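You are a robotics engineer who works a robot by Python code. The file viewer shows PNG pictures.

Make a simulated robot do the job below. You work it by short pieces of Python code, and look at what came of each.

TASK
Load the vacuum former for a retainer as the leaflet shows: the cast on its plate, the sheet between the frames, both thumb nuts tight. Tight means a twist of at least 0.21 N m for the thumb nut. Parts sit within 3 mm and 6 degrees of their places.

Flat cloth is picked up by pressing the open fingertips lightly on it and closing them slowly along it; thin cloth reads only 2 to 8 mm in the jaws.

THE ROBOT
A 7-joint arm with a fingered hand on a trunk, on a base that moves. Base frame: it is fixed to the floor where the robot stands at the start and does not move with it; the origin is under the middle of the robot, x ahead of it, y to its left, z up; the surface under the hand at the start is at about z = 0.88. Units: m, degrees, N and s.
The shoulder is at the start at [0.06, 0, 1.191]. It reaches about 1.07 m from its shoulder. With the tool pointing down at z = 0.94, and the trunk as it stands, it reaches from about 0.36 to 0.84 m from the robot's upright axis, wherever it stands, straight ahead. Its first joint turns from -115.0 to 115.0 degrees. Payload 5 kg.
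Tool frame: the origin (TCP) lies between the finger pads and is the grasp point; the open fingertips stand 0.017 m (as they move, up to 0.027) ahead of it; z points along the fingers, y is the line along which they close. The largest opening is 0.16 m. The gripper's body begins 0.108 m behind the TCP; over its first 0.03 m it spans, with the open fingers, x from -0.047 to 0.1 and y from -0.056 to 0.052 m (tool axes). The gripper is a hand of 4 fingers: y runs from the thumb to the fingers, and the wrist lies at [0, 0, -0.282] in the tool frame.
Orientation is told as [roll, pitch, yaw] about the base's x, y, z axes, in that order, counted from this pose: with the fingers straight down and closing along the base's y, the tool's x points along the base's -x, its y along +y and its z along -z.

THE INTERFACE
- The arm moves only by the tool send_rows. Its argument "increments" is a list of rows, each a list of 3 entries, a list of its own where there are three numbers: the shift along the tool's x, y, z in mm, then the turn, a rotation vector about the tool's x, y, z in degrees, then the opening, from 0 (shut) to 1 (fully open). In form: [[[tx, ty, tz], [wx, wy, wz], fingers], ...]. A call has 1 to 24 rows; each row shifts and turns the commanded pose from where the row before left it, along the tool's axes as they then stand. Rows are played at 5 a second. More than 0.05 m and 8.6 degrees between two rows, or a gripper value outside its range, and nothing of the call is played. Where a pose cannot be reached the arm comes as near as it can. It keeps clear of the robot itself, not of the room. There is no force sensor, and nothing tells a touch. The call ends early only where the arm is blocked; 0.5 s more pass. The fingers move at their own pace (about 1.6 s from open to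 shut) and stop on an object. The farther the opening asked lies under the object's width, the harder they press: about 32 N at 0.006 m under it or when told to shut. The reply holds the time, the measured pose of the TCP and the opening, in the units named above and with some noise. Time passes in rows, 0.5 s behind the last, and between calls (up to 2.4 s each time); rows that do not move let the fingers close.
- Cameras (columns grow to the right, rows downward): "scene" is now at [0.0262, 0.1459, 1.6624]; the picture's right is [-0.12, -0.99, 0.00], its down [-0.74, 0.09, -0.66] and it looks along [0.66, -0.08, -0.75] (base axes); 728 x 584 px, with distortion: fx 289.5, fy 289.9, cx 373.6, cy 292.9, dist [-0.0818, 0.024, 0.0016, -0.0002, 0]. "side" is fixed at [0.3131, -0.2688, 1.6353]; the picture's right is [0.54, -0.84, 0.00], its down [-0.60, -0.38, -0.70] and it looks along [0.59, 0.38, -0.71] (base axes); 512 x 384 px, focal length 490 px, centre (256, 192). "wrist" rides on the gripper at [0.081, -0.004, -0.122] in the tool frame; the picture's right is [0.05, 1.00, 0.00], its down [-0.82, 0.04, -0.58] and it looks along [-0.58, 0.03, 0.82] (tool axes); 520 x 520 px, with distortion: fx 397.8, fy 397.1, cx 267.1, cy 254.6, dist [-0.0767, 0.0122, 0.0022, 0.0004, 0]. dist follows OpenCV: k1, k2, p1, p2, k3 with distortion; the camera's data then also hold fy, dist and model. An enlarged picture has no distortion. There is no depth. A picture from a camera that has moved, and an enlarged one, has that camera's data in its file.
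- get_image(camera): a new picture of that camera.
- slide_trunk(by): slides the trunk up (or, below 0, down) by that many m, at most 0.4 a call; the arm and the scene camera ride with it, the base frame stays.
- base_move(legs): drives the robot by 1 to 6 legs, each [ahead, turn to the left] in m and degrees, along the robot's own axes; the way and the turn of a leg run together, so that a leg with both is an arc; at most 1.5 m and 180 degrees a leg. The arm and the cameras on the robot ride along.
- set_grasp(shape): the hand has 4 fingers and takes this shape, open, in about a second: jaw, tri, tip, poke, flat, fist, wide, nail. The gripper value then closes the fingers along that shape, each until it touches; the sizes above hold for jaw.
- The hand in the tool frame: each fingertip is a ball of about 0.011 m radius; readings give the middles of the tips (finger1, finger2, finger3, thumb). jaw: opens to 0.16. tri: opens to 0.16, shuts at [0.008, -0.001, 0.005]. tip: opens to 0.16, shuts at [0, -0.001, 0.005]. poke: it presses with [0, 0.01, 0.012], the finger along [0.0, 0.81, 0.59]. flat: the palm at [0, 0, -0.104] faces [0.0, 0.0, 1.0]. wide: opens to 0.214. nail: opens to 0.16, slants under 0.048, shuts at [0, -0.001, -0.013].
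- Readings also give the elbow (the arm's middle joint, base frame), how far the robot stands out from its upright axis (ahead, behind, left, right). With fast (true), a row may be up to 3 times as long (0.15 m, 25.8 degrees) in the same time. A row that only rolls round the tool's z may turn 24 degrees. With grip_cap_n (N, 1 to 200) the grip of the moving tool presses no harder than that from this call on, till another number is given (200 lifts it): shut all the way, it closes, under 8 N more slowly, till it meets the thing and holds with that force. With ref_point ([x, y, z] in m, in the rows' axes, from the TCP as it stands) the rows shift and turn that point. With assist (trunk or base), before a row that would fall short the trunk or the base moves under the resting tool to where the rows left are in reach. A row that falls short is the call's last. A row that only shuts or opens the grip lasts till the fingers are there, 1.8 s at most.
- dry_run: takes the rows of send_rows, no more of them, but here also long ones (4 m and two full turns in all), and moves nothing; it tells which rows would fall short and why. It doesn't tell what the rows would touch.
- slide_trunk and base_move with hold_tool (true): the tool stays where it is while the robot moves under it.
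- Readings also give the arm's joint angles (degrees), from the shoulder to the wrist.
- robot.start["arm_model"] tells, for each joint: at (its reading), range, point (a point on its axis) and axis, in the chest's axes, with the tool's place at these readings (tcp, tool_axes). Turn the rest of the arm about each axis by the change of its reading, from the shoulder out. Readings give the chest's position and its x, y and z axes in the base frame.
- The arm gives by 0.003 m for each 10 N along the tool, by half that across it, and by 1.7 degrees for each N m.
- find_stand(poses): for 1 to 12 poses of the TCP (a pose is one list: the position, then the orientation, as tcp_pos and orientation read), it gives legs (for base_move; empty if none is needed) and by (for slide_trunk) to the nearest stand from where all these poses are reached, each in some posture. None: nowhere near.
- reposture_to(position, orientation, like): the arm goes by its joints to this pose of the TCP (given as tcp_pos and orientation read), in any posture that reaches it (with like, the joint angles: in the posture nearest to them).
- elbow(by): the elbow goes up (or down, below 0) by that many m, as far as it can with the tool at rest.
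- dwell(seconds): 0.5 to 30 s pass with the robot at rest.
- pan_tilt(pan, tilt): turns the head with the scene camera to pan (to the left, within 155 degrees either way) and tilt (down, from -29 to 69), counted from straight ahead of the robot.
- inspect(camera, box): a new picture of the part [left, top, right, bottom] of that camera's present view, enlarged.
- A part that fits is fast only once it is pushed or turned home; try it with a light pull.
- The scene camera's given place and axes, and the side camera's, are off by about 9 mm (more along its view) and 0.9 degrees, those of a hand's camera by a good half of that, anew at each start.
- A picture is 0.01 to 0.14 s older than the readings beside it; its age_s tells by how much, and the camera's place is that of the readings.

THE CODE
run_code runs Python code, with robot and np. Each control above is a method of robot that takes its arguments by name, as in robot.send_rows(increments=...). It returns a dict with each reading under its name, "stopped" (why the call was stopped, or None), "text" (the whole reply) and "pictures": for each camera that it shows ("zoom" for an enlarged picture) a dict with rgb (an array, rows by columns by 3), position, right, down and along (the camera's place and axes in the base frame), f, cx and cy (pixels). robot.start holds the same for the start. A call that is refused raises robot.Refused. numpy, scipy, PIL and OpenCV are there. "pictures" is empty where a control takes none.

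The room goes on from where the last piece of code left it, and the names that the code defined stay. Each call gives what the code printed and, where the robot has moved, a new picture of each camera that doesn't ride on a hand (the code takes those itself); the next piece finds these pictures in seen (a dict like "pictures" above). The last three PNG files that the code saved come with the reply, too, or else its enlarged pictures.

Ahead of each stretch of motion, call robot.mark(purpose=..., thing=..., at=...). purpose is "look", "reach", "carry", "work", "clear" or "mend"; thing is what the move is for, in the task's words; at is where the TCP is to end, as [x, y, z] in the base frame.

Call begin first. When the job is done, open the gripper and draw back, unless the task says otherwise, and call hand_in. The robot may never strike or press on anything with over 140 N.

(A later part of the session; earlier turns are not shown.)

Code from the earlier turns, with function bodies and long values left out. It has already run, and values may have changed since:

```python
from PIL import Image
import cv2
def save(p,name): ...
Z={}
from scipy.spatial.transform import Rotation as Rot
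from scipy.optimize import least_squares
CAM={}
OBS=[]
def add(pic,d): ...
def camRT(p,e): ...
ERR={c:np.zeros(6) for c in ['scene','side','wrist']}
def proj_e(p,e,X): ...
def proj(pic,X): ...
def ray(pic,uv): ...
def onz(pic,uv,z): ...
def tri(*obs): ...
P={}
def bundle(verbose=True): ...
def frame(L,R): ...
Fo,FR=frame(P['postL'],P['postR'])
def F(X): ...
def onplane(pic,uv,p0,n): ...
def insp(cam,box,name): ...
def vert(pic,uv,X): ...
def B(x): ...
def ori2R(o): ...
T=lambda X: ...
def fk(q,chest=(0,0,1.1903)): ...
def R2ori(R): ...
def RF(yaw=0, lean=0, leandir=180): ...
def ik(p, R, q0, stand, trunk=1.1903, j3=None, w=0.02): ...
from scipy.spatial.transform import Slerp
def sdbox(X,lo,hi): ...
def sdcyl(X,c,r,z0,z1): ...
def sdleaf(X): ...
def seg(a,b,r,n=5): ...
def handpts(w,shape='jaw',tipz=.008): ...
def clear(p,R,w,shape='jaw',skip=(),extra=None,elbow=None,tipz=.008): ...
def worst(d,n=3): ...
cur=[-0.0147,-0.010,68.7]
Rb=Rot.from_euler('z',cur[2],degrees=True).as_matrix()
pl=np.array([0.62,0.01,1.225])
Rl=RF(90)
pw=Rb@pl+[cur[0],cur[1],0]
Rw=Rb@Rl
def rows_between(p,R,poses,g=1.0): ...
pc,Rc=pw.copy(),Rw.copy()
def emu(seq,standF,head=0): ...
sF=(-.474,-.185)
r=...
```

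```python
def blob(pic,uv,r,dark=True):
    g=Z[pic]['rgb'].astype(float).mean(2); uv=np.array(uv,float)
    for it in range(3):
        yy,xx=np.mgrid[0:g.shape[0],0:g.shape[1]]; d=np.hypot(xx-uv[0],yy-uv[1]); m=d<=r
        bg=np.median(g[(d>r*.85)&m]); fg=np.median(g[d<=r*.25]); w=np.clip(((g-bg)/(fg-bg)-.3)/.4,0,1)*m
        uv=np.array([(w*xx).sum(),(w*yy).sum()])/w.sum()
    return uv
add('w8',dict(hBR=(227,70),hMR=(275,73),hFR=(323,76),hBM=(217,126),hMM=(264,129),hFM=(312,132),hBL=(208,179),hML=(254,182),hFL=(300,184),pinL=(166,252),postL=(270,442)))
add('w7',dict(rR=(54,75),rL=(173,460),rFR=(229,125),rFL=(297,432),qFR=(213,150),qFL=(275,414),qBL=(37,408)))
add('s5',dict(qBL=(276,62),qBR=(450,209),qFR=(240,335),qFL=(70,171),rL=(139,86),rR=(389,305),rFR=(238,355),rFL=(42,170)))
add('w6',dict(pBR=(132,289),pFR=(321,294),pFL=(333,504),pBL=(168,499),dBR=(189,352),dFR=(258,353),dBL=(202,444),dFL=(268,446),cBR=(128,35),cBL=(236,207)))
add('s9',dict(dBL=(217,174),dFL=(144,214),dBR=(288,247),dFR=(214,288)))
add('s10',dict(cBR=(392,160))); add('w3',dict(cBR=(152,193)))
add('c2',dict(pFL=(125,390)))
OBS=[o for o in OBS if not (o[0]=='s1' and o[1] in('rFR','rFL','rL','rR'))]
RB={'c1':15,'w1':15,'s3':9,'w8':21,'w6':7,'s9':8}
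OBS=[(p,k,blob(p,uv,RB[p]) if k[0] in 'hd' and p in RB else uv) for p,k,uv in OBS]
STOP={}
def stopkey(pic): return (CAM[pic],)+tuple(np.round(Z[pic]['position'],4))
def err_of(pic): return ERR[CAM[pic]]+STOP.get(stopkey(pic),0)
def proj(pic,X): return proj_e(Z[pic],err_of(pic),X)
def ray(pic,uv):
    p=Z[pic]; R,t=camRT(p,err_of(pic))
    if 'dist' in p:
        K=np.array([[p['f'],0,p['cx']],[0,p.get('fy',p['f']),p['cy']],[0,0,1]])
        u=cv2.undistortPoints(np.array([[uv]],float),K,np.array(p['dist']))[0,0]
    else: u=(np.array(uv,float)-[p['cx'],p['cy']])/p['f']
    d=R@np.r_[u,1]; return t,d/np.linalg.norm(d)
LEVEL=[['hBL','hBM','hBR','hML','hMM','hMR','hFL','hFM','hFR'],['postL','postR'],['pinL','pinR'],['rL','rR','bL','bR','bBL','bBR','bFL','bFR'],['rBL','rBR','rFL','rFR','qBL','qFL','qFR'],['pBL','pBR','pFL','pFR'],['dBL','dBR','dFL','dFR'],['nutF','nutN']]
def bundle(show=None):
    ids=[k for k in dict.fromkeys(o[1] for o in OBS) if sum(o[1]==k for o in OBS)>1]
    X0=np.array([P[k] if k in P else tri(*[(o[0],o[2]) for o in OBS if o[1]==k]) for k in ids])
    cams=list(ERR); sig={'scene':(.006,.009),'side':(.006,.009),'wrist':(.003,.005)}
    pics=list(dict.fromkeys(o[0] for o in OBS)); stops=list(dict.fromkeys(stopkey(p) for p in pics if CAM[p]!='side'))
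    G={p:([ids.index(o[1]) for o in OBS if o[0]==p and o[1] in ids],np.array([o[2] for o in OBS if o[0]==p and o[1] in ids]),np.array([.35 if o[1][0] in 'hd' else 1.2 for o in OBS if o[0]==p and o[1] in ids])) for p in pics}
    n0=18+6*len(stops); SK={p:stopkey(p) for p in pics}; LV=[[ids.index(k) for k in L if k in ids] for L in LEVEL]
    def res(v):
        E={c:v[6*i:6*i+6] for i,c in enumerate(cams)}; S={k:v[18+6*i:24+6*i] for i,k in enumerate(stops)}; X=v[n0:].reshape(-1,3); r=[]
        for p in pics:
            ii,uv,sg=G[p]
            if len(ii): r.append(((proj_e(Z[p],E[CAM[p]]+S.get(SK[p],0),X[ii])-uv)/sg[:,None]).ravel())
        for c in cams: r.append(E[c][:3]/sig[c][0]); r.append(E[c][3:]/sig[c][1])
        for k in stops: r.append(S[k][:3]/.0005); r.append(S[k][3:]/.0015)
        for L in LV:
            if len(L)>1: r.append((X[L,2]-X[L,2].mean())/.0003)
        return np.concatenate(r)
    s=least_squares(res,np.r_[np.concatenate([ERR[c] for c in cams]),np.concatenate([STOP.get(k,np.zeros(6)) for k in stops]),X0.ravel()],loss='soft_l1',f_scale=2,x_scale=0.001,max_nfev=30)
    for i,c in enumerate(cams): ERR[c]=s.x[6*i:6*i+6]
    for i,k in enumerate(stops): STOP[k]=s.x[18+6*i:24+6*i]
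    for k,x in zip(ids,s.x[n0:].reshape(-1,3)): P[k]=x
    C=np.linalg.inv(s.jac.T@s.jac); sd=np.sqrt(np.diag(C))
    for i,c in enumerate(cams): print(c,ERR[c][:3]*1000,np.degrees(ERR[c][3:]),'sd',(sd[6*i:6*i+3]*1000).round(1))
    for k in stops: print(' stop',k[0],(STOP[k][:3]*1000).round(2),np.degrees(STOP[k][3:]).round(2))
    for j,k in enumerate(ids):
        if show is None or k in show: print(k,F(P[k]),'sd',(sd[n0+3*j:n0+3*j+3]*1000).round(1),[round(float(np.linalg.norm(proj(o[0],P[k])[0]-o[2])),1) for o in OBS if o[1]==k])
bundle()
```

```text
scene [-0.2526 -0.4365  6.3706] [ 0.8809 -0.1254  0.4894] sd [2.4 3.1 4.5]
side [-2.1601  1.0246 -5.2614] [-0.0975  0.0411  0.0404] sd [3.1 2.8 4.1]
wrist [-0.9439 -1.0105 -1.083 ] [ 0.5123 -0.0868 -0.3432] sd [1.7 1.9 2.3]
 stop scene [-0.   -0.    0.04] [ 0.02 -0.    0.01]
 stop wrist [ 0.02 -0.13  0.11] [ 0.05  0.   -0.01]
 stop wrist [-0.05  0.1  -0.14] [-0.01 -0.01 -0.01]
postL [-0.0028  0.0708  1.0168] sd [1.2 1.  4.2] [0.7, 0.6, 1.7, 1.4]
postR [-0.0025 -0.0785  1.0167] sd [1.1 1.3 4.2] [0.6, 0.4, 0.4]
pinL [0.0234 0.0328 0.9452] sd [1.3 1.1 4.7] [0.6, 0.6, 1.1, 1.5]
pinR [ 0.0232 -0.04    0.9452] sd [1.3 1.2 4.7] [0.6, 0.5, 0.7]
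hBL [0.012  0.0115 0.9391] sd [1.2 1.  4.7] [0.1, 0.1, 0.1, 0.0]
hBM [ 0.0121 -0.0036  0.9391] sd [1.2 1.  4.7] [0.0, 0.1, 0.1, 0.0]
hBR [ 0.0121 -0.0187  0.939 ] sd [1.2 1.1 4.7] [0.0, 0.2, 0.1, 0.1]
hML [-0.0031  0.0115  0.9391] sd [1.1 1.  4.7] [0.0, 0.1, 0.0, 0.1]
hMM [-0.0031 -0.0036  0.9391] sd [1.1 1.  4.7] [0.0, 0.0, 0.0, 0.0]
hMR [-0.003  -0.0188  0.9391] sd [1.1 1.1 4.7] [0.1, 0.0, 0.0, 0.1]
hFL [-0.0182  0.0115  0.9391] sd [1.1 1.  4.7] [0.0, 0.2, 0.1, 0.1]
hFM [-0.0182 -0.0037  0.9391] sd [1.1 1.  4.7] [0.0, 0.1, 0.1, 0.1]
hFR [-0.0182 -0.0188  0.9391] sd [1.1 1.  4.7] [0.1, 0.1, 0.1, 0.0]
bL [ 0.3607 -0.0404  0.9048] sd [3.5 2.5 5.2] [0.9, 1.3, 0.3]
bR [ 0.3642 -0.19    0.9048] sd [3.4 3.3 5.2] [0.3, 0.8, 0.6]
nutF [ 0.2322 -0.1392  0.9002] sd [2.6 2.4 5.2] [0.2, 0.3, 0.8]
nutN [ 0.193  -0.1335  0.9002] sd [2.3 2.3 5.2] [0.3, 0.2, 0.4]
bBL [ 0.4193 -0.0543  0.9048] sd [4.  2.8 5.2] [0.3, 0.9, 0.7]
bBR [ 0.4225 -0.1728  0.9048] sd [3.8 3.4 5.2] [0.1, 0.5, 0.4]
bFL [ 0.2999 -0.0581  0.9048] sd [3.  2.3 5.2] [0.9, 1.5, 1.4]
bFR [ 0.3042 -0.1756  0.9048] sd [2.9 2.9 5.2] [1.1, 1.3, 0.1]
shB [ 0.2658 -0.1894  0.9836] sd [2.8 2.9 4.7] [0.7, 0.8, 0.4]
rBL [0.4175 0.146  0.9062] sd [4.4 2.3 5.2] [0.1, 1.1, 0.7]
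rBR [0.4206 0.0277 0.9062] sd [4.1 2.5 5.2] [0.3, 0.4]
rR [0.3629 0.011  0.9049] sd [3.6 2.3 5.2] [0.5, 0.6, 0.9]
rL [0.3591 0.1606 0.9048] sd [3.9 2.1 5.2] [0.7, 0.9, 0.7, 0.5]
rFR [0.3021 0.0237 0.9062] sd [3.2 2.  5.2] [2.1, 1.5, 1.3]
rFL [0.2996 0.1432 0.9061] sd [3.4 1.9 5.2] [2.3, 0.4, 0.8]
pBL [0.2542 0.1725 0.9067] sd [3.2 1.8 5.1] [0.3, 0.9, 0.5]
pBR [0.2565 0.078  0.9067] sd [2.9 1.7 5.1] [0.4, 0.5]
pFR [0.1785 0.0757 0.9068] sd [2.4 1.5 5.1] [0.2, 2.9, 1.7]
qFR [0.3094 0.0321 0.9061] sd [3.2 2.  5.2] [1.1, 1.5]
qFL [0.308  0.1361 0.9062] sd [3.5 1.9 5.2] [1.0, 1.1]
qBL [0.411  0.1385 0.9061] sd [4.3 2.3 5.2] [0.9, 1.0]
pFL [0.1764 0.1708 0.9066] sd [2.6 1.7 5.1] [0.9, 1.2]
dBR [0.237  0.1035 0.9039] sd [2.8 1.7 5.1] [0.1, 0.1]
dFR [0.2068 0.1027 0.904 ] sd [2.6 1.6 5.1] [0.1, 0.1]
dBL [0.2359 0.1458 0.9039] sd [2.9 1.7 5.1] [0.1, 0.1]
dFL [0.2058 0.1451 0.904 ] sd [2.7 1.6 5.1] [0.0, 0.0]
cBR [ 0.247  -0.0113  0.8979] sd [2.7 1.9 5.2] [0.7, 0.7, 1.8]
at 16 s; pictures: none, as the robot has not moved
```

```python
STAND=[0.0675,0.1208,0.1]
Rs=Rot.from_euler('z',STAND[2],degrees=True).as_matrix()
S=dict(pc=Rs@pl+[STAND[0],STAND[1],0.0005],Rc=Rs@Rl,g=1.0,shape='jaw',r=r if 'tcp_pos' in r else None,pm=np.array([0.6883,0.1294,1.2261]),Rm=ori2R([-0.1,-0.4,68.7]),q=np.array([-14.8,20.3,-18.7,81.4,-144.7,-94.8,45.8]),tr=1.191,dp=np.zeros(3),dR=np.eye(3))
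def plan(wps,v=.18,wv=38,sm=.02,ease=.5,gv=.09):
    # wps: list of (p,R,g); starts at the commanded pose. returns poses at 5 Hz
    W=[(S['pc'],S['Rc'],S['g'])]+[(p-S['dp'],S['dR'].T@R,g) for p,R,g in wps]
    T=[0]
    for i,(a,b) in enumerate(zip(W[:-1],W[1:])):
        vi=v[i] if hasattr(v,'__len__') else v
        T.append(T[-1]+max(np.linalg.norm(b[0]-a[0])/vi,np.degrees(Rot.from_matrix(a[1].T@b[1]).magnitude())/wv,abs(b[2]-a[2])*.16/gv,1e-3))
    T=np.array(T); dt=.01; t=np.arange(-ease/2-.02,T[-1]+ease/2+.02,dt); tc=np.clip(t,0,T[-1])
    Pp=np.array([np.interp(tc,T,[w[0][k] for w in W]) for k in range(3)]).T; Gg=np.interp(tc,T,[w[2] for w in W])
    Q=Slerp(T,Rot.from_matrix([w[1] for w in W]))(tc).as_quat()
    for i in range(1,len(Q)):
        if Q[i]@Q[i-1]<0: Q[i]*=-1
    k=max(int(ease/dt),1); from scipy.ndimage import uniform_filter1d as uf
    Pp=uf(Pp,k,axis=0,mode='nearest');Q=uf(Q,k,axis=0,mode='nearest');Gg=uf(Gg,k,mode='nearest')
    n=max(int(np.ceil((t[-1]-t[0])/.2)),1); ii=np.round(np.linspace(0,len(t)-1,n+1)[1:]).astype(int)
    out=[(Pp[i],Rot.from_quat(Q[i]).as_matrix(),float(np.clip(Gg[i],0,1))) for i in ii]; out[-1]=W[-1]
    return out
def check(poses,skip=(),extra=None,w=None,arm=True):
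    d={}; q=S['q'].copy(); emax=0
    for i,(p,R,g) in enumerate(poses):
        p=p+S['dp']; el=None
        if arm: q,e,pts=ik(p,R,q,STAND,S['tr']); emax=max(emax,e); el=pts[3]
        for k,x in clear(p,R,g*.16 if w is None else w,S['shape'],skip,extra,el).items(): d[k]=min(d.get(k,9),x)
    print(len(poses),'rows; clear',worst(d,5),'| ik err',round(emax,1),np.round(q))
    return d
def upd(r,quiet=False):
    S['r']=r; S['pm']=np.array(r['tcp_pos']); S['Rm']=ori2R(r['orientation']); S['q']=np.array(r['joint angles']); S['tr']=r['chest position'][2]
    if not quiet:
        print('t',r['time'],'stopped',r['stopped'],'F',F(S['pm']),'ori',r['orientation'],'w',r['grip_width'],'q',r['joint angles'],'tr',S['tr'])
        print('  meas-cmd mm',((S['pm']-S['pc'])@FR*1000).round(1),'deg',(Rot.from_matrix(S['Rm']@S['Rc'].T).as_rotvec(degrees=True)@FR).round(2),'tips',r['fingertips'])
def run(poses,quiet=False,**kw):
    for i in range(0,len(poses),24):
        ch=poses[i:i+24]
        rows=rows_between(S['pc'],S['Rc'],[(p,R) for p,R,g in ch],[g for p,R,g in ch])
        r=robot.send_rows(increments=rows,**kw); S['pc'],S['Rc'],S['g']=ch[-1]
        if r['stopped'] or 'short' in r['text']:
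            print(r['text']); upd(r); return r
    upd(r,quiet); return r
def dry(poses):
    st=max(1,int(np.ceil(len(poses)/24))); ch=poses[::-1][::st][::-1]
    print(robot.dry_run(increments=rows_between(S['pc'],S['Rc'],[(p,R) for p,R,g in ch],[g for p,R,g in ch]))['text'].split('\n')[0])
def wpic(name):
    Z[name]=robot.get_image(camera='wrist')['pictures']['wrist']; CAM[name]='wrist'; save(Z[name],name+'.png')
ps=plan([(B([.195,.12,1.205]),RF(91.4),.85),(B([.201,.124,1.0]),RF(91.4),.128/.16)])
check(ps); dry(ps)
robot.mark(purpose='reach',thing='plate',at=list(B([.201,.124,.91])))
r=run(ps); wpic('w9')
```

```text
12 rows; clear heater:25 coil:47 former:51 leaf:61 column:69 | ik err 0.0 [ -14.   50.  -19.   68. -143.  -77.   37.]
every row is in reach
t 18.3 stopped None F [0.2029 0.1239 1.0003] ori [-0.2, -0.2, 69.7] w 0.1276 q [-13.9, 49.4, -18.1, 67.7, -143.2, -76.5, 37.0] tr 1.1905
  meas-cmd mm [ 1.9 -0.1  0.3] deg [ 0.2  -0.2  -0.47] tips [[0.03, 0.0753, 0.007], [0.0001, 0.0752, 0.0068], [-0.0297, 0.0743, 0.0073], [-0.0006, -0.0759, 0.0038]]
at 18 s; pictures: scene, side, w9.png
```

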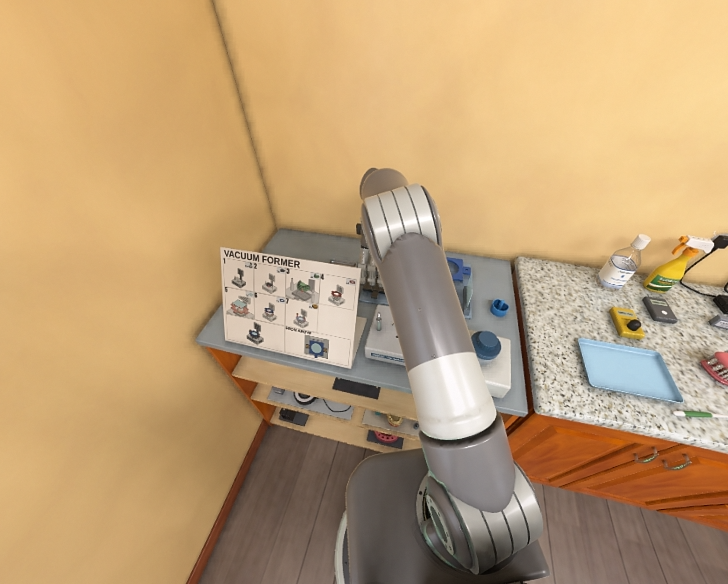

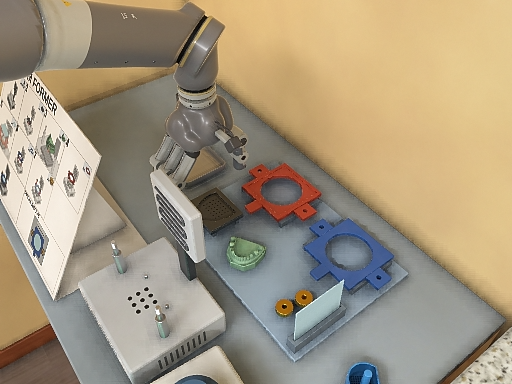

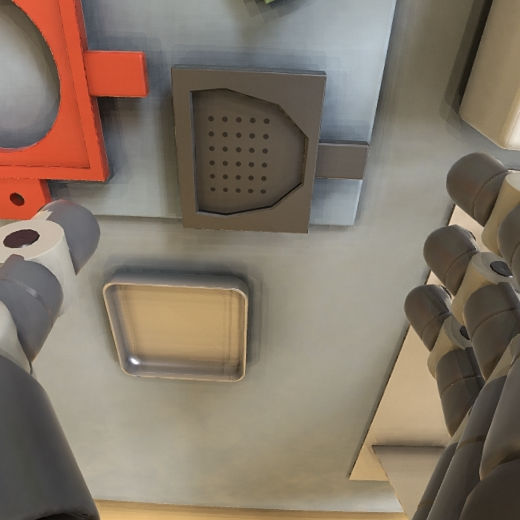

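```python
insp('wrist',[160,40,380,260],'w10')
insp('wrist',[0,20,190,230],'w11')
def autoadd(pic,ids,r):
    for k in ids:
        uv0=proj(pic,P[k])[0]; uv=blob(pic,uv0,r); OBS.append((pic,k,uv)); print(k,uv0.round(1),uv.round(1))
for k in ['dBR','dFR','dBL','dFL','pBR','pFR','pFL','pBL']: print(k,proj('w10',P[k]))
for k in ['rL','rFL','qFL']: print(k,proj('w11',P[k]))
```

```text
dBR [[122.9917 178.4398]]
dFR [[251.0448 185.0546]]
dBL [[128.4039 343.953 ]]
dFL [[243.1179 349.6399]]
pBR [[29.8267 54.3279]]
pFR [[389.199   72.6829]]
pFL [[341.8585 445.9068]]
pBL [[ 61.2944 432.1536]]
rL [[ 68.7477 431.8986]]
rFL [[282.853  388.9214]]
qFL [[244.4751 359.9694]]
at 18 s; pictures: w10.png, w11.png
```

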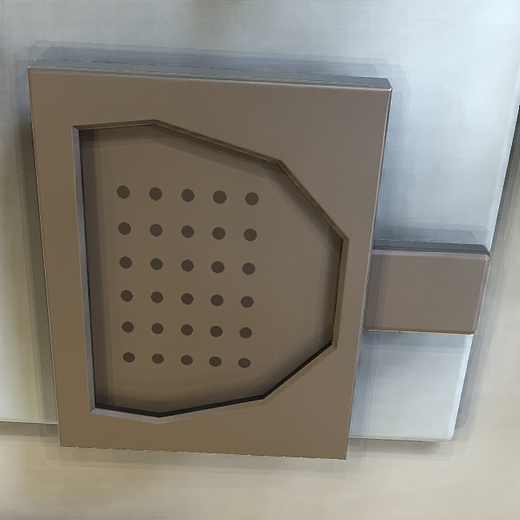

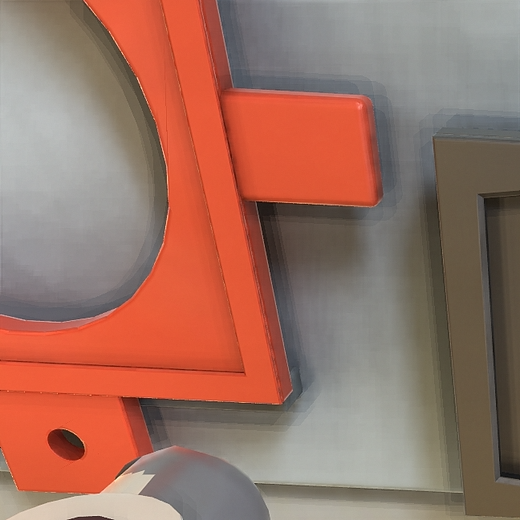

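```python
for k,uv in dict(dBR=(123,192),dFR=(252,198),dBL=(129,357),dFL=(244,363)).items(): OBS.append(('w10',k,blob('w10',uv,12)))
add('w10',dict(pBR=(28,68),pFR=(391,90),pFL=(346,459),pBL=(60,446)))
add('w11',dict(rL=(66,444),rFL=(281,403),qFL=(245,373)))
OBS=[o for o in OBS if not (o[0]=='c2' and o[1]=='pFR')]
bundle(['postL','postR','hMM','pinL','rL','rR','bL','bR','pBL','pBR','pFL','pFR','dBL','dFR','nutN','shB'])
def tipdraw(pic,name=None):
    im=Z[pic]['rgb'].copy()
    for t in S['r']['fingertips']:
        X=S['pm']+S['Rm']@np.array(t); e=ERR[CAM[pic]]; R,c=camRT(Z[pic],e); d=X-c; d/=np.linalg.norm(d); a=np.cross(d,[0,0,1]);a/=np.linalg.norm(a);b=np.cross(d,a)
        for th in np.linspace(0,2*np.pi,24,endpoint=False):
            u=proj_e(Z[pic],e,X+.011*(a*np.cos(th)+b*np.sin(th)))[0]; cv2.circle(im,(int(round(u[0])),int(round(u[1]))),1,(0,255,0),-1)
    Image.fromarray(im).resize((im.shape[1]*2,im.shape[0]*2),Image.LANCZOS).save((name or pic+'_t')+'.png')
tipdraw('w9')
```

```text
scene [ 0.3646 -0.6683  8.9721] [ 0.9893 -0.2865  0.3583] sd [2.3 2.7 3. ]
side [-4.1452  0.2493 -2.0348] [ 0.0258 -0.0633 -0.127 ] sd [2.7 2.7 2.8]
wrist [ 1.4465 -0.6961 -1.7121] [ 0.3667 -0.0429 -0.5195] sd [1.2 1.8 2.3]
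 stop scene [ 0.   -0.    0.05] [ 0.02 -0.01  0.01]
 stop wrist [ 0.03 -0.06  0.09] [ 0.04  0.03 -0.01]
 stop wrist [-0.14  0.67 -0.17] [-0.09 -0.04 -0.03]
 stop wrist [ 0.15 -0.6   0.03] [0.07 0.   0.01]
postL [-0.0042  0.0713  1.0206] sd [0.9 0.8 2.9] [0.9, 0.6, 1.7, 1.1]
postR [-0.0035 -0.0768  1.0205] sd [1.1 0.9 2.9] [0.5, 0.2, 0.6]
pinL [0.022  0.0338 0.9495] sd [1.  0.9 3. ] [0.6, 0.6, 1.1, 1.5]
hMM [-0.0041 -0.0024  0.9433] sd [0.9 0.8 3. ] [0.0, 0.0, 0.0, 0.0]
bL [ 0.3572 -0.0376  0.91  ] sd [1.9 1.8 3.3] [0.9, 1.3, 0.3]
bR [ 0.361  -0.1861  0.91  ] sd [2.2 1.9 3.3] [0.4, 0.8, 0.5]
nutN [ 0.191  -0.1306  0.9051] sd [1.7 1.4 3.4] [0.3, 0.1, 0.4]
shB [ 0.2634 -0.1859  0.9879] sd [2.2 1.7 3.4] [0.8, 1.0, 0.5]
rR [0.3591 0.0134 0.9101] sd [1.8 1.7 3.3] [0.7, 0.8, 0.9]
rL [0.355  0.1619 0.91  ] sd [1.8 1.7 3.2] [0.6, 1.4, 0.6, 0.2, 0.6]
pBL [0.2511 0.1739 0.9114] sd [1.4 1.4 3. ] [0.1, 1.1, 0.2, 0.7]
pBR [0.2537 0.0797 0.9114] sd [1.3 1.4 3. ] [0.1, 0.8, 0.5]
pFR [0.1758 0.0776 0.9114] sd [1.1 1.2 3. ] [1.5, 1.7, 1.2]
pFL [0.1731 0.1716 0.9115] sd [1.2 1.2 3. ] [2.2, 0.4, 1.1]
dFR [0.204  0.104  0.9089] sd [1.2 1.2 3. ] [0.1, 0.2, 0.1]
dBL [0.2328 0.147  0.9089] sd [1.3 1.3 3. ] [0.1, 0.1, 0.0]
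at 18 s; pictures: w9_t.png
```

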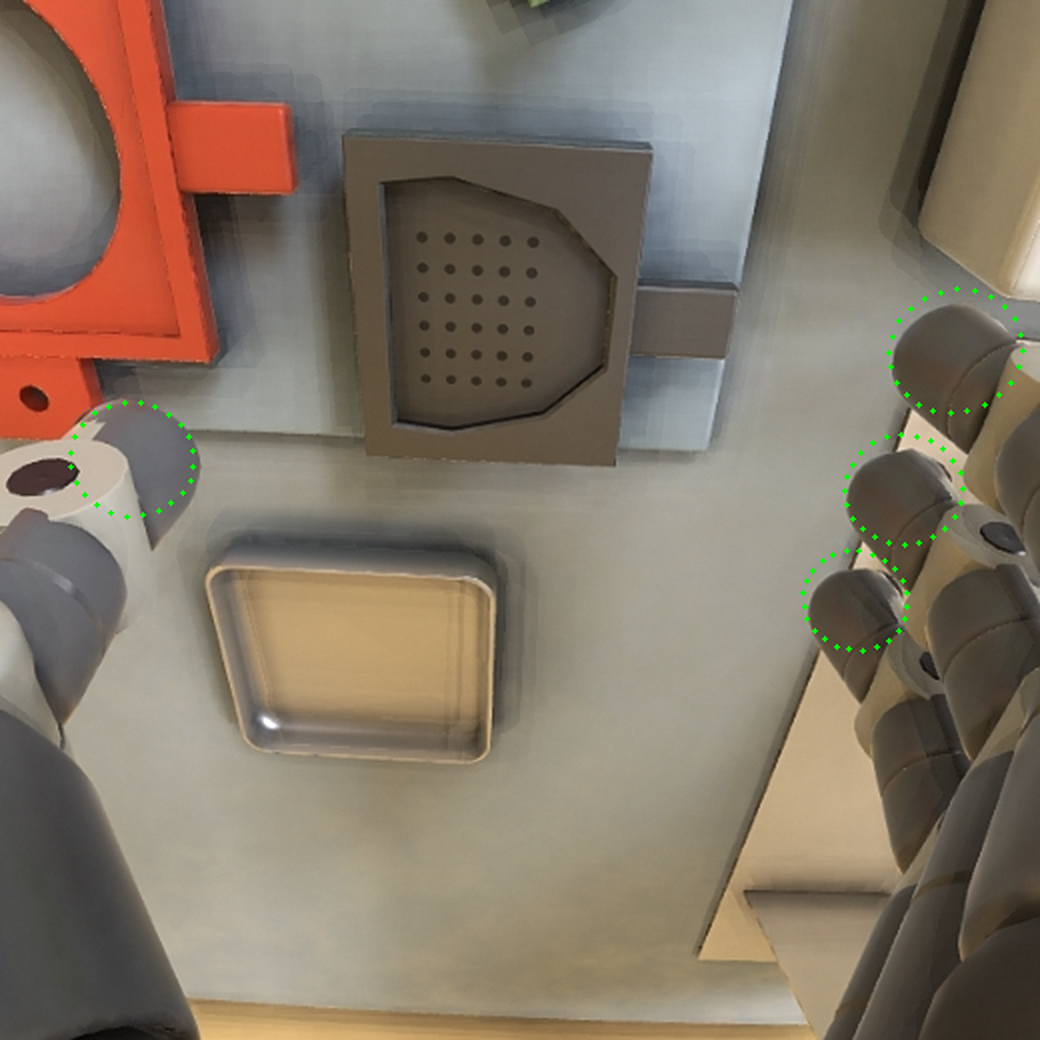

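```python
insp('side',[150,110,260,192],'s12'); tipdraw('s12')
insp('wrist',[370,130,520,380],'w12'); tipdraw('w12')
insp('wrist',[0,170,130,330],'w13'); tipdraw('w13')
import os
for n in ['s12','w12','w13']: os.remove(n+'.png')
```

```text
at 18 s; pictures: s12_t.png, w12_t.png, w13_t.png
```

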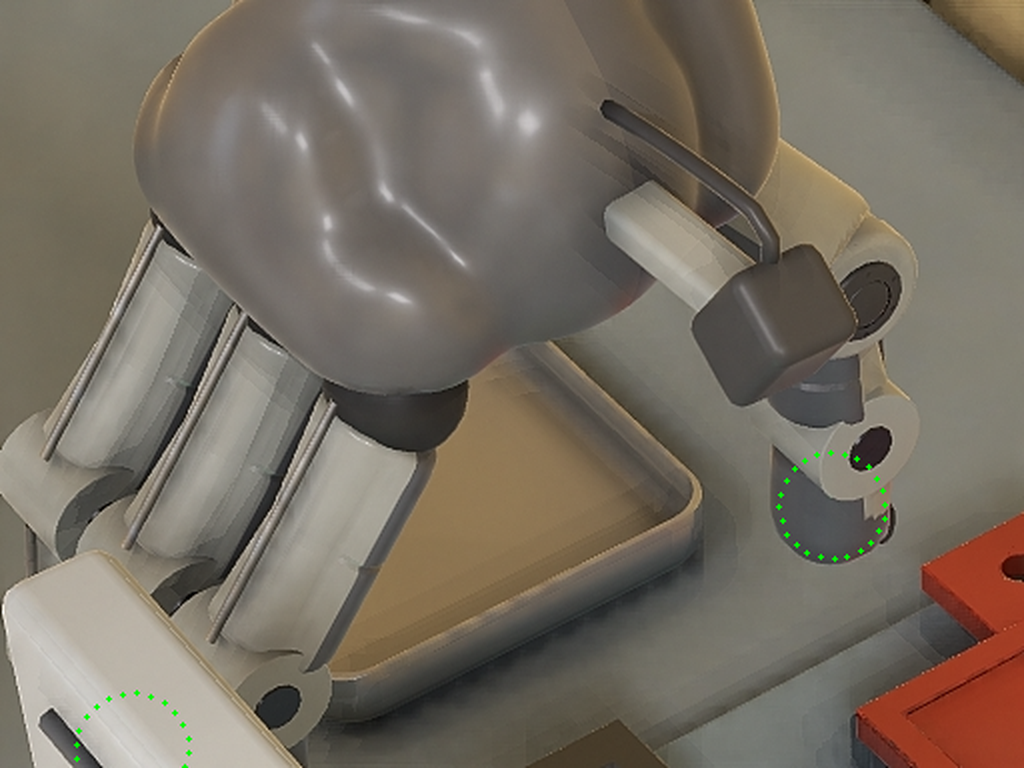

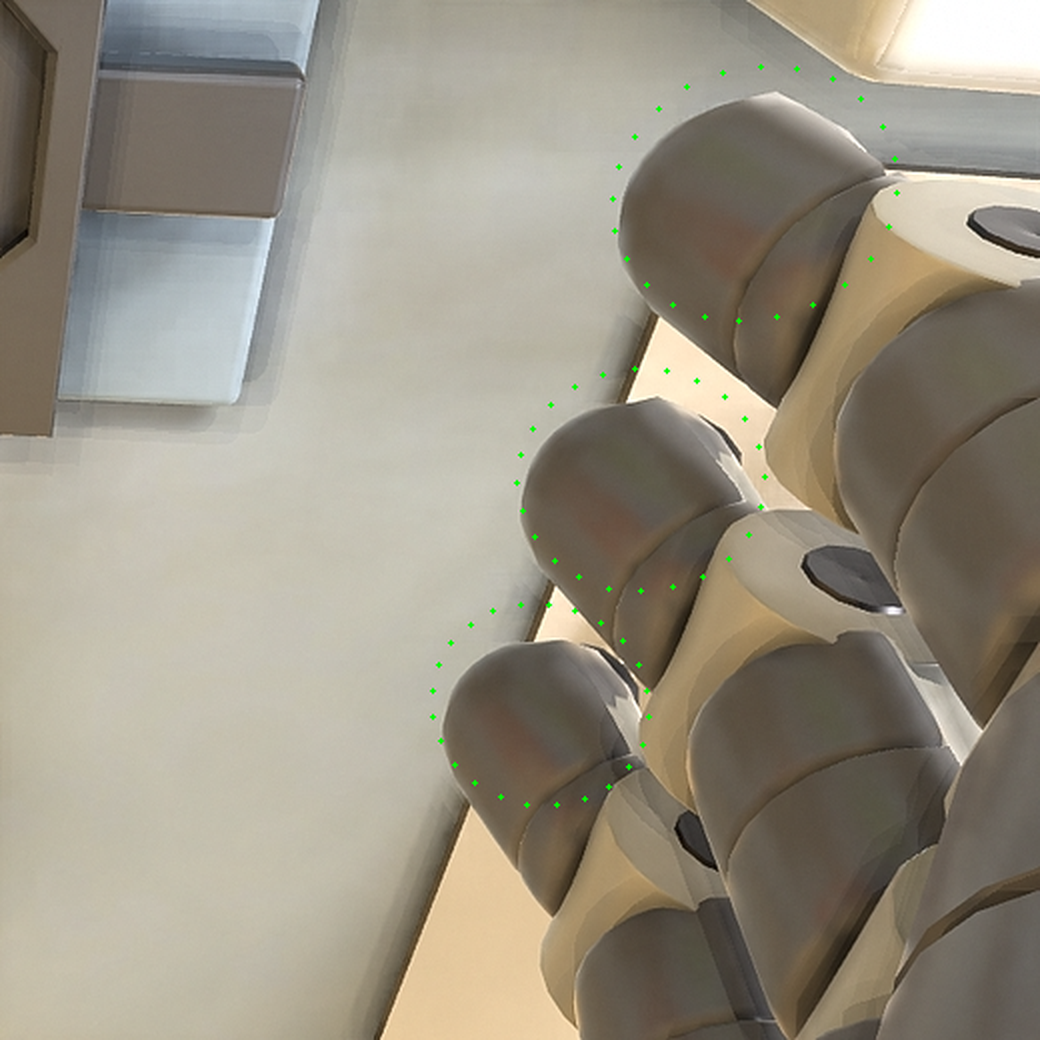

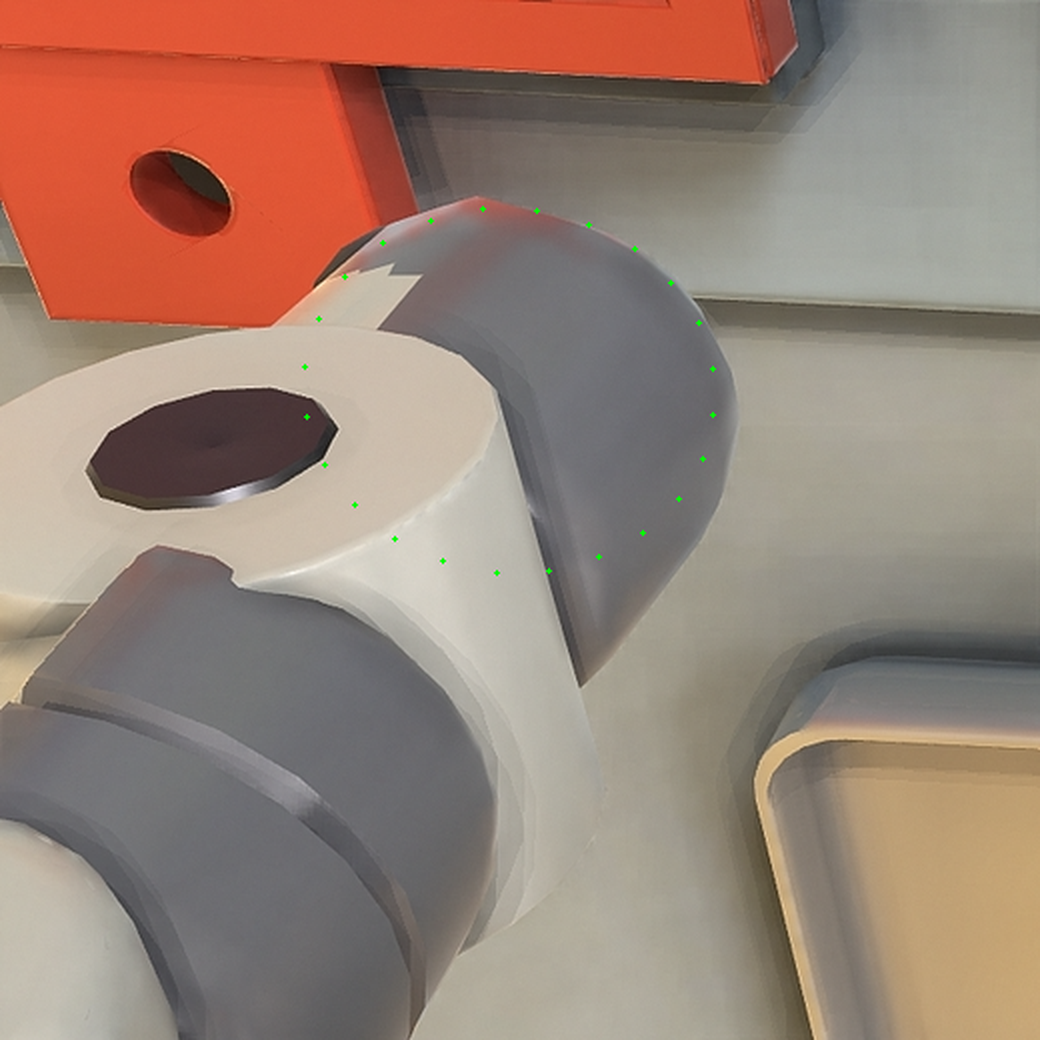

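```python
zt=P['pBL'][2]
tab=[F(onz('w10',p,zt-.0045)) for p in [(489,254),(476,333),(372,250),(363,330)]]; print(tab)
X=onz('w10',(487,254),zt-.0045); print(vert('w10',(483,244),X), zt)
back=(F(P['pBL'])+F(P['pBR']))/2; te=(tab[0]+tab[1])/2; print(back,te,np.linalg.norm((back-te)[:2]))
mid=(back+te)/2; yawp=np.degrees(np.arctan2(*(F(P['pBR'])-F(P['pBL']))[[0,1]]*[1,-1])); print(mid,yawp)
def sync(): S['pc']=S['pm'].copy(); S['Rc']=S['Rm'].copy()
sync()
ps=plan([(B([mid[0],mid[1],.96]),RF(90+yawp),.126/.16),(B([mid[0],mid[1],.9125]),RF(90+yawp),.124/.16)],v=[.1,.06])
check(ps)
r=run(ps); wpic('w14'); tipdraw('w14'); os.remove('w14.png')
insp('side',[170,160,270,235],'s13'); tipdraw('s13'); os.remove('s13.png')
```

```text
[array([0.1453, 0.1133, 0.9069]), array([0.144 , 0.134 , 0.9069]), array([0.1738, 0.1146, 0.9069]), array([0.173 , 0.1355, 0.9069])]
0.900308116729611 0.9114008400674062
[0.2524 0.1268 0.9114] [0.1446 0.1236 0.9069] 0.10781528233039038
[0.1985 0.1252 0.9092] 1.5536001736344316
9 rows; clear table:9 former:17 heater:34 coil:54 column:70 | ik err 0.0 [ -14.   56.  -18.   70. -144.  -67.   32.]
t 20.3 stopped None F [0.199  0.1253 0.9139] ori [0.3, 0.0, 70.6] w 0.1236 q [-15.5, 56.2, -20.4, 69.7, -141.2, -67.9, 30.5] tr 1.1903
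  meas-cmd mm [0.5 0.1 1.4] deg [-0.01  0.3   0.28] tips [[0.0295, 0.0723, 0.0069], [0.0, 0.0727, 0.0068], [-0.0308, 0.0736, 0.0072], [-0.0009, -0.0734, 0.0034]]
at 20 s; pictures: scene, side, w14_t.png, s13_t.png
```

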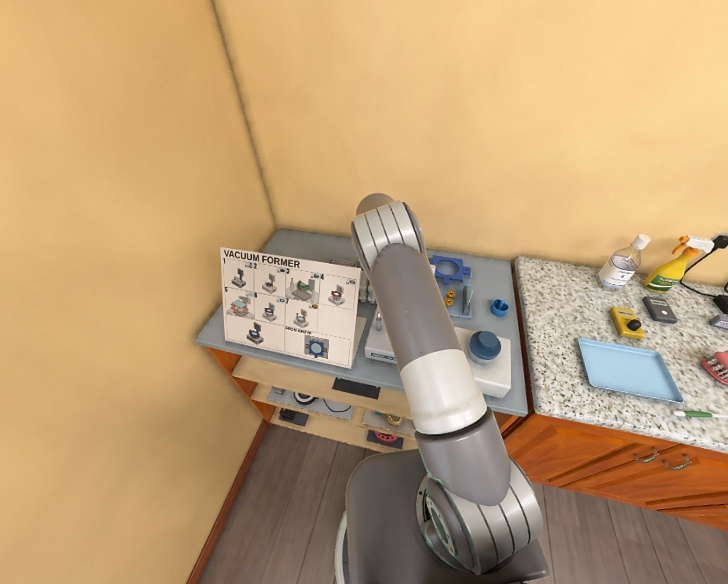

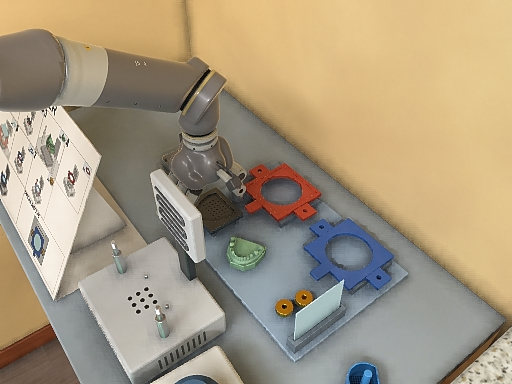

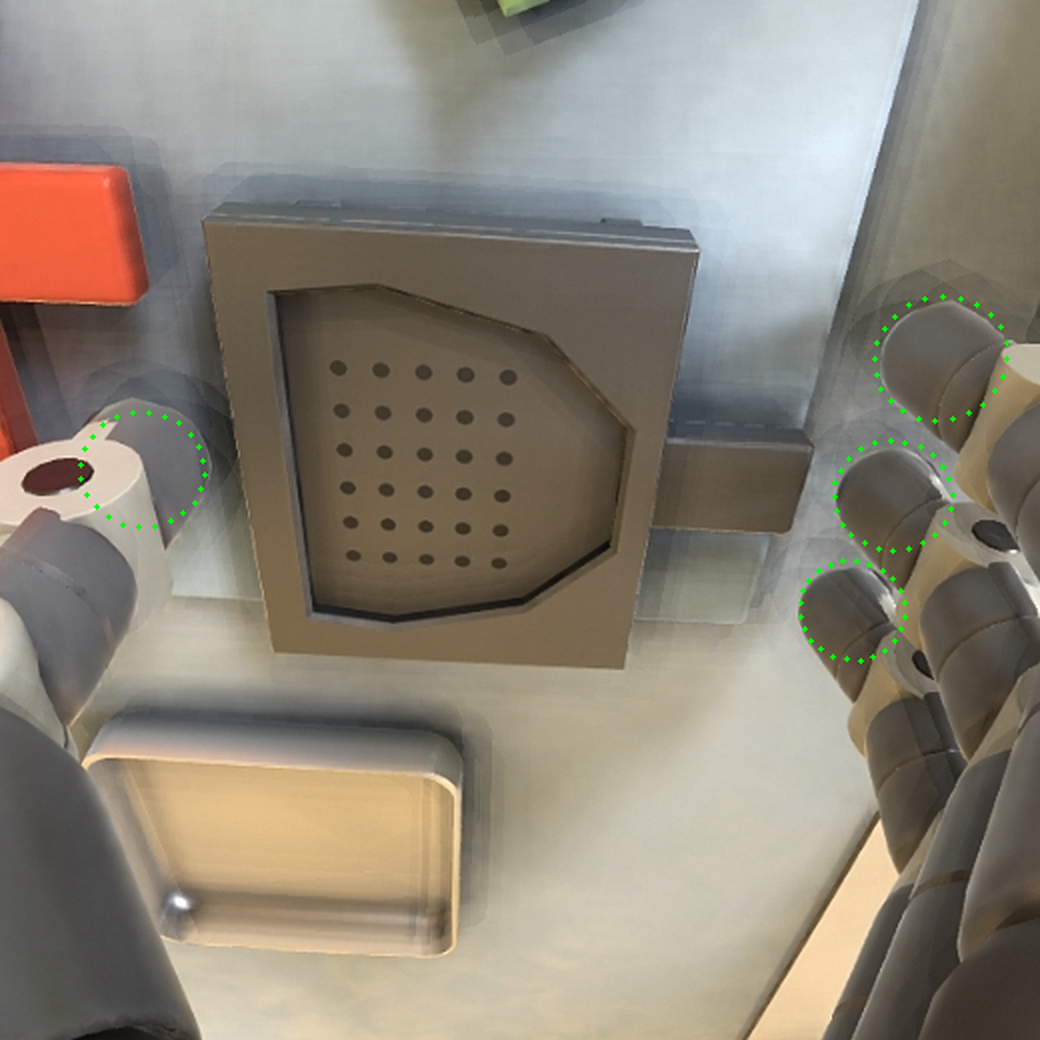

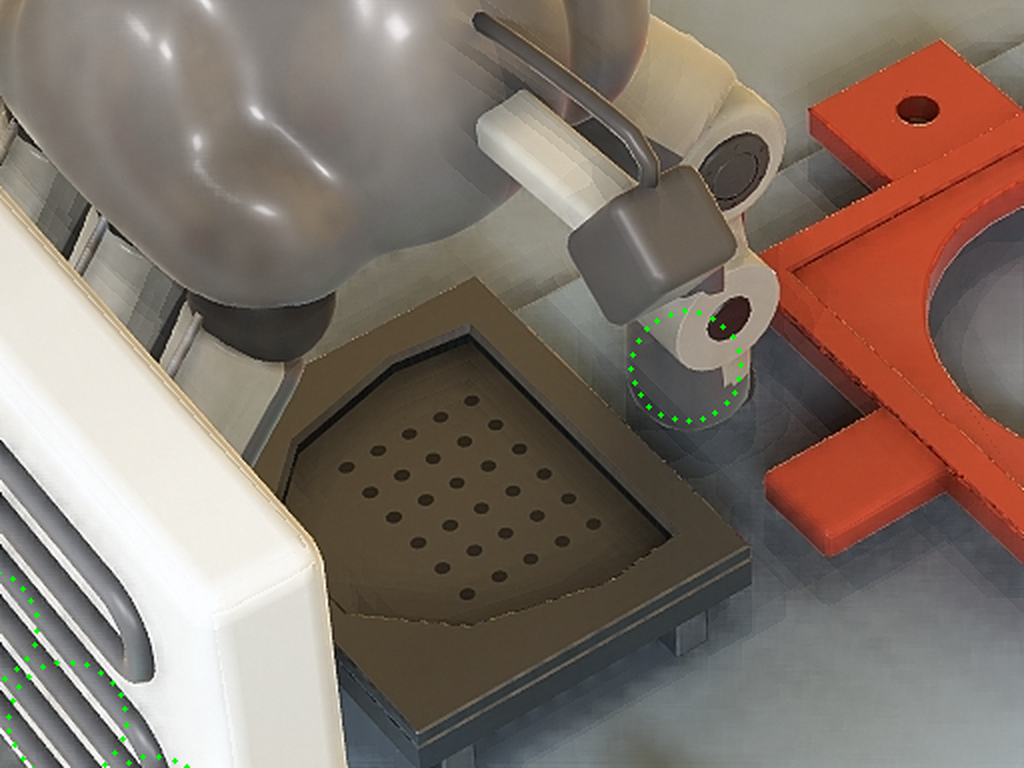

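```python
for k,uv in dict(dBR=(338,368),dFR=(508,377),dBL=(353,555),dFL=(499,563)).items(): OBS.append(('w14',k,blob('w14',(np.array(uv)+.5)/2-.5,7)))
add('w14',{k:(np.array(v)+.5)/2-.5 for k,v in dict(pBR=(203,222),pFR=(699,251),pFL=(624,669),pBL=(274,651)).items()})
bundle(['postL','postR','hMM','pinL','rL','rR','bL','bR','pBL','pBR','pFL','pFR','dBL','dFR','nutN','shB'])
```

```text
scene [ 0.3821 -0.5059  8.9505] [ 0.9984 -0.2847  0.3529] sd [2.3 2.6 2.8]
side [-4.2958  0.1362 -2.0857] [ 0.0176 -0.0509 -0.1407] sd [2.6 2.7 2.6]
wrist [ 1.463  -0.7177 -1.7161] [ 0.3628 -0.049  -0.5365] sd [1.  1.8 2.3]
 stop scene [ 0.   -0.    0.05] [ 0.02 -0.01  0.01]
 stop wrist [ 0.04 -0.06  0.09] [ 0.05  0.03 -0.  ]
 stop wrist [-0.13  0.66 -0.17] [-0.09 -0.04 -0.02]
 stop wrist [ 0.11 -0.62  0.06] [ 0.08 -0.    0.02]
 stop wrist [ 0.02  0.02 -0.02] [-0.01  0.01 -0.03]
postL [-0.0042  0.0713  1.0205] sd [0.8 0.8 2.8] [0.9, 0.6, 1.7, 1.1]
postR [-0.0034 -0.0768  1.0204] sd [1.  0.8 2.8] [0.5, 0.2, 0.5]
pinL [0.0221 0.0338 0.9494] sd [0.9 0.8 2.9] [0.6, 0.6, 1.1, 1.5]
hMM [-0.004  -0.0024  0.9433] sd [0.9 0.8 2.8] [0.0, 0.0, 0.0, 0.0]
bL [ 0.3573 -0.0376  0.91  ] sd [1.8 1.6 3.1] [0.9, 1.3, 0.3]
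bR [ 0.3612 -0.1861  0.91  ] sd [2.1 1.7 3.1] [0.4, 0.8, 0.5]
nutN [ 0.1911 -0.1306  0.9051] sd [1.7 1.2 3.2] [0.3, 0.1, 0.4]
shB [ 0.2634 -0.1859  0.9879] sd [2.1 1.5 3.3] [0.8, 1.0, 0.5]
rR [0.3592 0.0134 0.9101] sd [1.6 1.6 3.1] [0.7, 0.8, 0.9]
rL [0.3551 0.1619 0.91  ] sd [1.6 1.7 3.1] [0.6, 1.4, 0.6, 0.2, 0.6]
pBL [0.2512 0.1738 0.9114] sd [1.2 1.3 2.8] [0.2, 1.1, 0.2, 0.7, 0.1]
pBR [0.2537 0.0797 0.9114] sd [1.2 1.3 2.8] [0.3, 0.8, 0.7, 1.0]
pFR [0.1758 0.0777 0.9114] sd [1.  1.1 2.8] [1.9, 1.8, 0.9, 1.1]
pFL [0.1731 0.1716 0.9115] sd [1.  1.2 2.8] [2.3, 0.4, 0.9, 0.5]
dFR [0.2041 0.104  0.9088] sd [1.  1.1 2.8] [0.1, 0.2, 0.1, 0.1]
dBL [0.2329 0.147  0.9087] sd [1.1 1.2 2.8] [0.1, 0.1, 0.1, 0.2]
at 20 s; pictures: none, as the robot has not moved
```

```python
p=S['pc']+[0,0,-.0012]
r=run([(p,S['Rc'],.116/.16),(p,S['Rc'],.108/.16),(p,S['Rc'],.101/.16),(p,S['Rc'],.101/.16)])
wpic('w15')
```

```text
t 22.4 stopped None F [0.1993 0.1254 0.9116] ori [0.3, 0.0, 70.6] w 0.0907 q [-15.6, 56.3, -20.4, 69.7, -141.2, -67.6, 30.4] tr 1.1903
  meas-cmd mm [0.8 0.2 0.3] deg [-0.01  0.3   0.28] tips [[0.0303, 0.0502, 0.007], [0.0002, 0.0684, 0.0064], [-0.0295, 0.05, 0.0067], [-0.0006, -0.0584, 0.0034]]
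at 22 s; pictures: scene, side, w15.png
```

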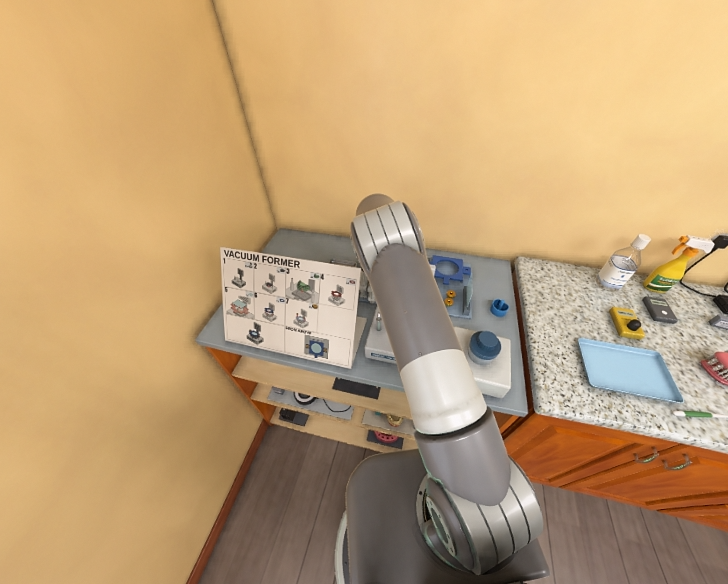

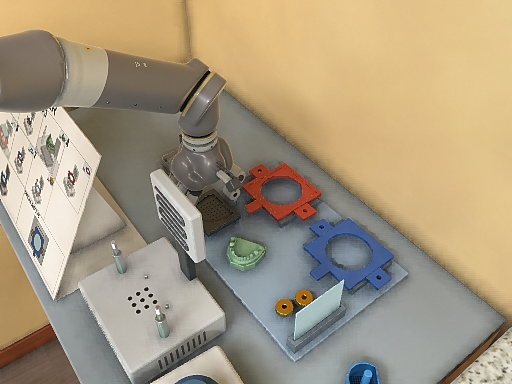

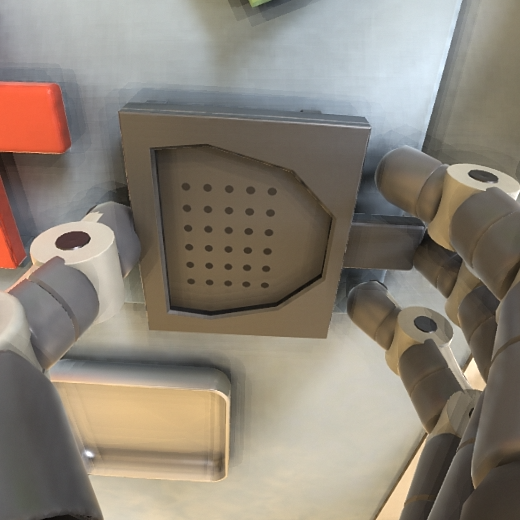

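```python
# plate model in its own frame (top centre origin)
pc0=np.mean([P[k] for k in ['pBL','pBR','pFL','pFR']],0); Rp0=FR@Rot.from_euler('z',yawp,degrees=True).as_matrix()
PM={k:(P[k]-pc0)@Rp0 for k in ['pBL','pBR','pFL','pFR','dBL','dBR','dFL','dFR']}
for k in PM: print(k,PM[k])
grid=np.array([(PM['dBR']*(1-a)+PM['dFR']*a)*(1-b)+(PM['dBL']*(1-a)+PM['dFL']*a)*b for a in np.linspace(0,1,5) for b in np.linspace(0,1,6)])
def pnp(obs,p0,R0,w=None):
    # obs: list of (pic, model pt, uv, sigma)
    def res(v):
        R=Rot.from_rotvec(v[3:]).as_matrix()@R0
        return np.concatenate([(proj(pic,R@m+p0+v[:3])[0]-uv)/s for pic,m,uv,s in obs])
    s=least_squares(res,np.zeros(6),x_scale=.001,loss='soft_l1',f_scale=2)
    sd=np.sqrt(np.diag(np.linalg.inv(s.jac.T@s.jac)))
    print(' pnp rms',np.sqrt((s.fun**2).mean()).round(2),'sd mm',(sd[:3]*1000).round(2),'deg',np.degrees(sd[3:]).round(2))
    return p0+s.x[:3],Rot.from_rotvec(s.x[3:]).as_matrix()@R0
def showpose(nm,p,R):
    print(nm,'F',F(p),'rot(u,v,z)',Rot.from_matrix(FR.T@R).as_rotvec(degrees=True).round(2),'| in tool',((p-S['pm'])@S['Rm']))
insp('wrist',[100,80,440,360],'w16')
o=[('w15',PM[k],blob('w15',uv,7),.3) for k,uv in dict(dBR=(186,187),dFR=(272,191),dBL=(190,281),dFL=(264,285)).items()]
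o+=[('w15',PM[k],np.array(uv),1) for k,uv in dict(pBR=(119,111),pFR=(371,128),pFL=(326,338),pBL=(149,330)).items()]
pp,Rp=pnp(o,pc0,Rp0)
o=o[4:]+[('w16',m,blob('w16',proj('w16',Rp@m+pp)[0],10),.3) for m in grid]
pp,Rp=pnp(o,pp,Rp); showpose('before',pc0,Rp0); showpose('plate',pp,Rp)
for t in S['r']['fingertips']: print('tip in plate',(S['pm']+S['Rm']@np.array(t)-pp)@Rp)
insp('wrist',[330,130,500,350],'w17')
insp('side',[180,175,260,235],'s14')
```

```text
pBL [ 0.039   0.0471 -0.    ]
pBR [ 0.039  -0.0471 -0.    ]
pFL [-0.0391  0.047   0.0001]
pFR [-0.0389 -0.047  -0.0001]
dBL [ 0.02    0.0208 -0.0027]
dBR [ 0.02   -0.0214 -0.0027]
dFL [-0.01    0.0207 -0.0026]
dFR [-0.01   -0.0214 -0.0027]
 pnp rms 0.39 sd mm [0.1  0.17 0.31] deg [0.3  0.38 0.13]
 pnp rms 0.41 sd mm [0.04 0.08 0.15] deg [0.14 0.16 0.05]
before F [0.2134 0.1257 0.9114] rot(u,v,z) [0.   0.   1.55] | in tool [ 0.0002 -0.0141  0.0001]
plate F [0.2062 0.1258 0.9109] rot(u,v,z) [-0.04  0.08  1.66] | in tool [-0.0002 -0.0069  0.0007]
tip in plate [-0.057  -0.0307 -0.0061]
tip in plate [-0.0753 -0.0006 -0.0054]
tip in plate [-0.057   0.0291 -0.0058]
tip in plate [ 0.0515  0.0006 -0.0029]
at 22 s; pictures: w16.png, w17.png, s14.png
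```

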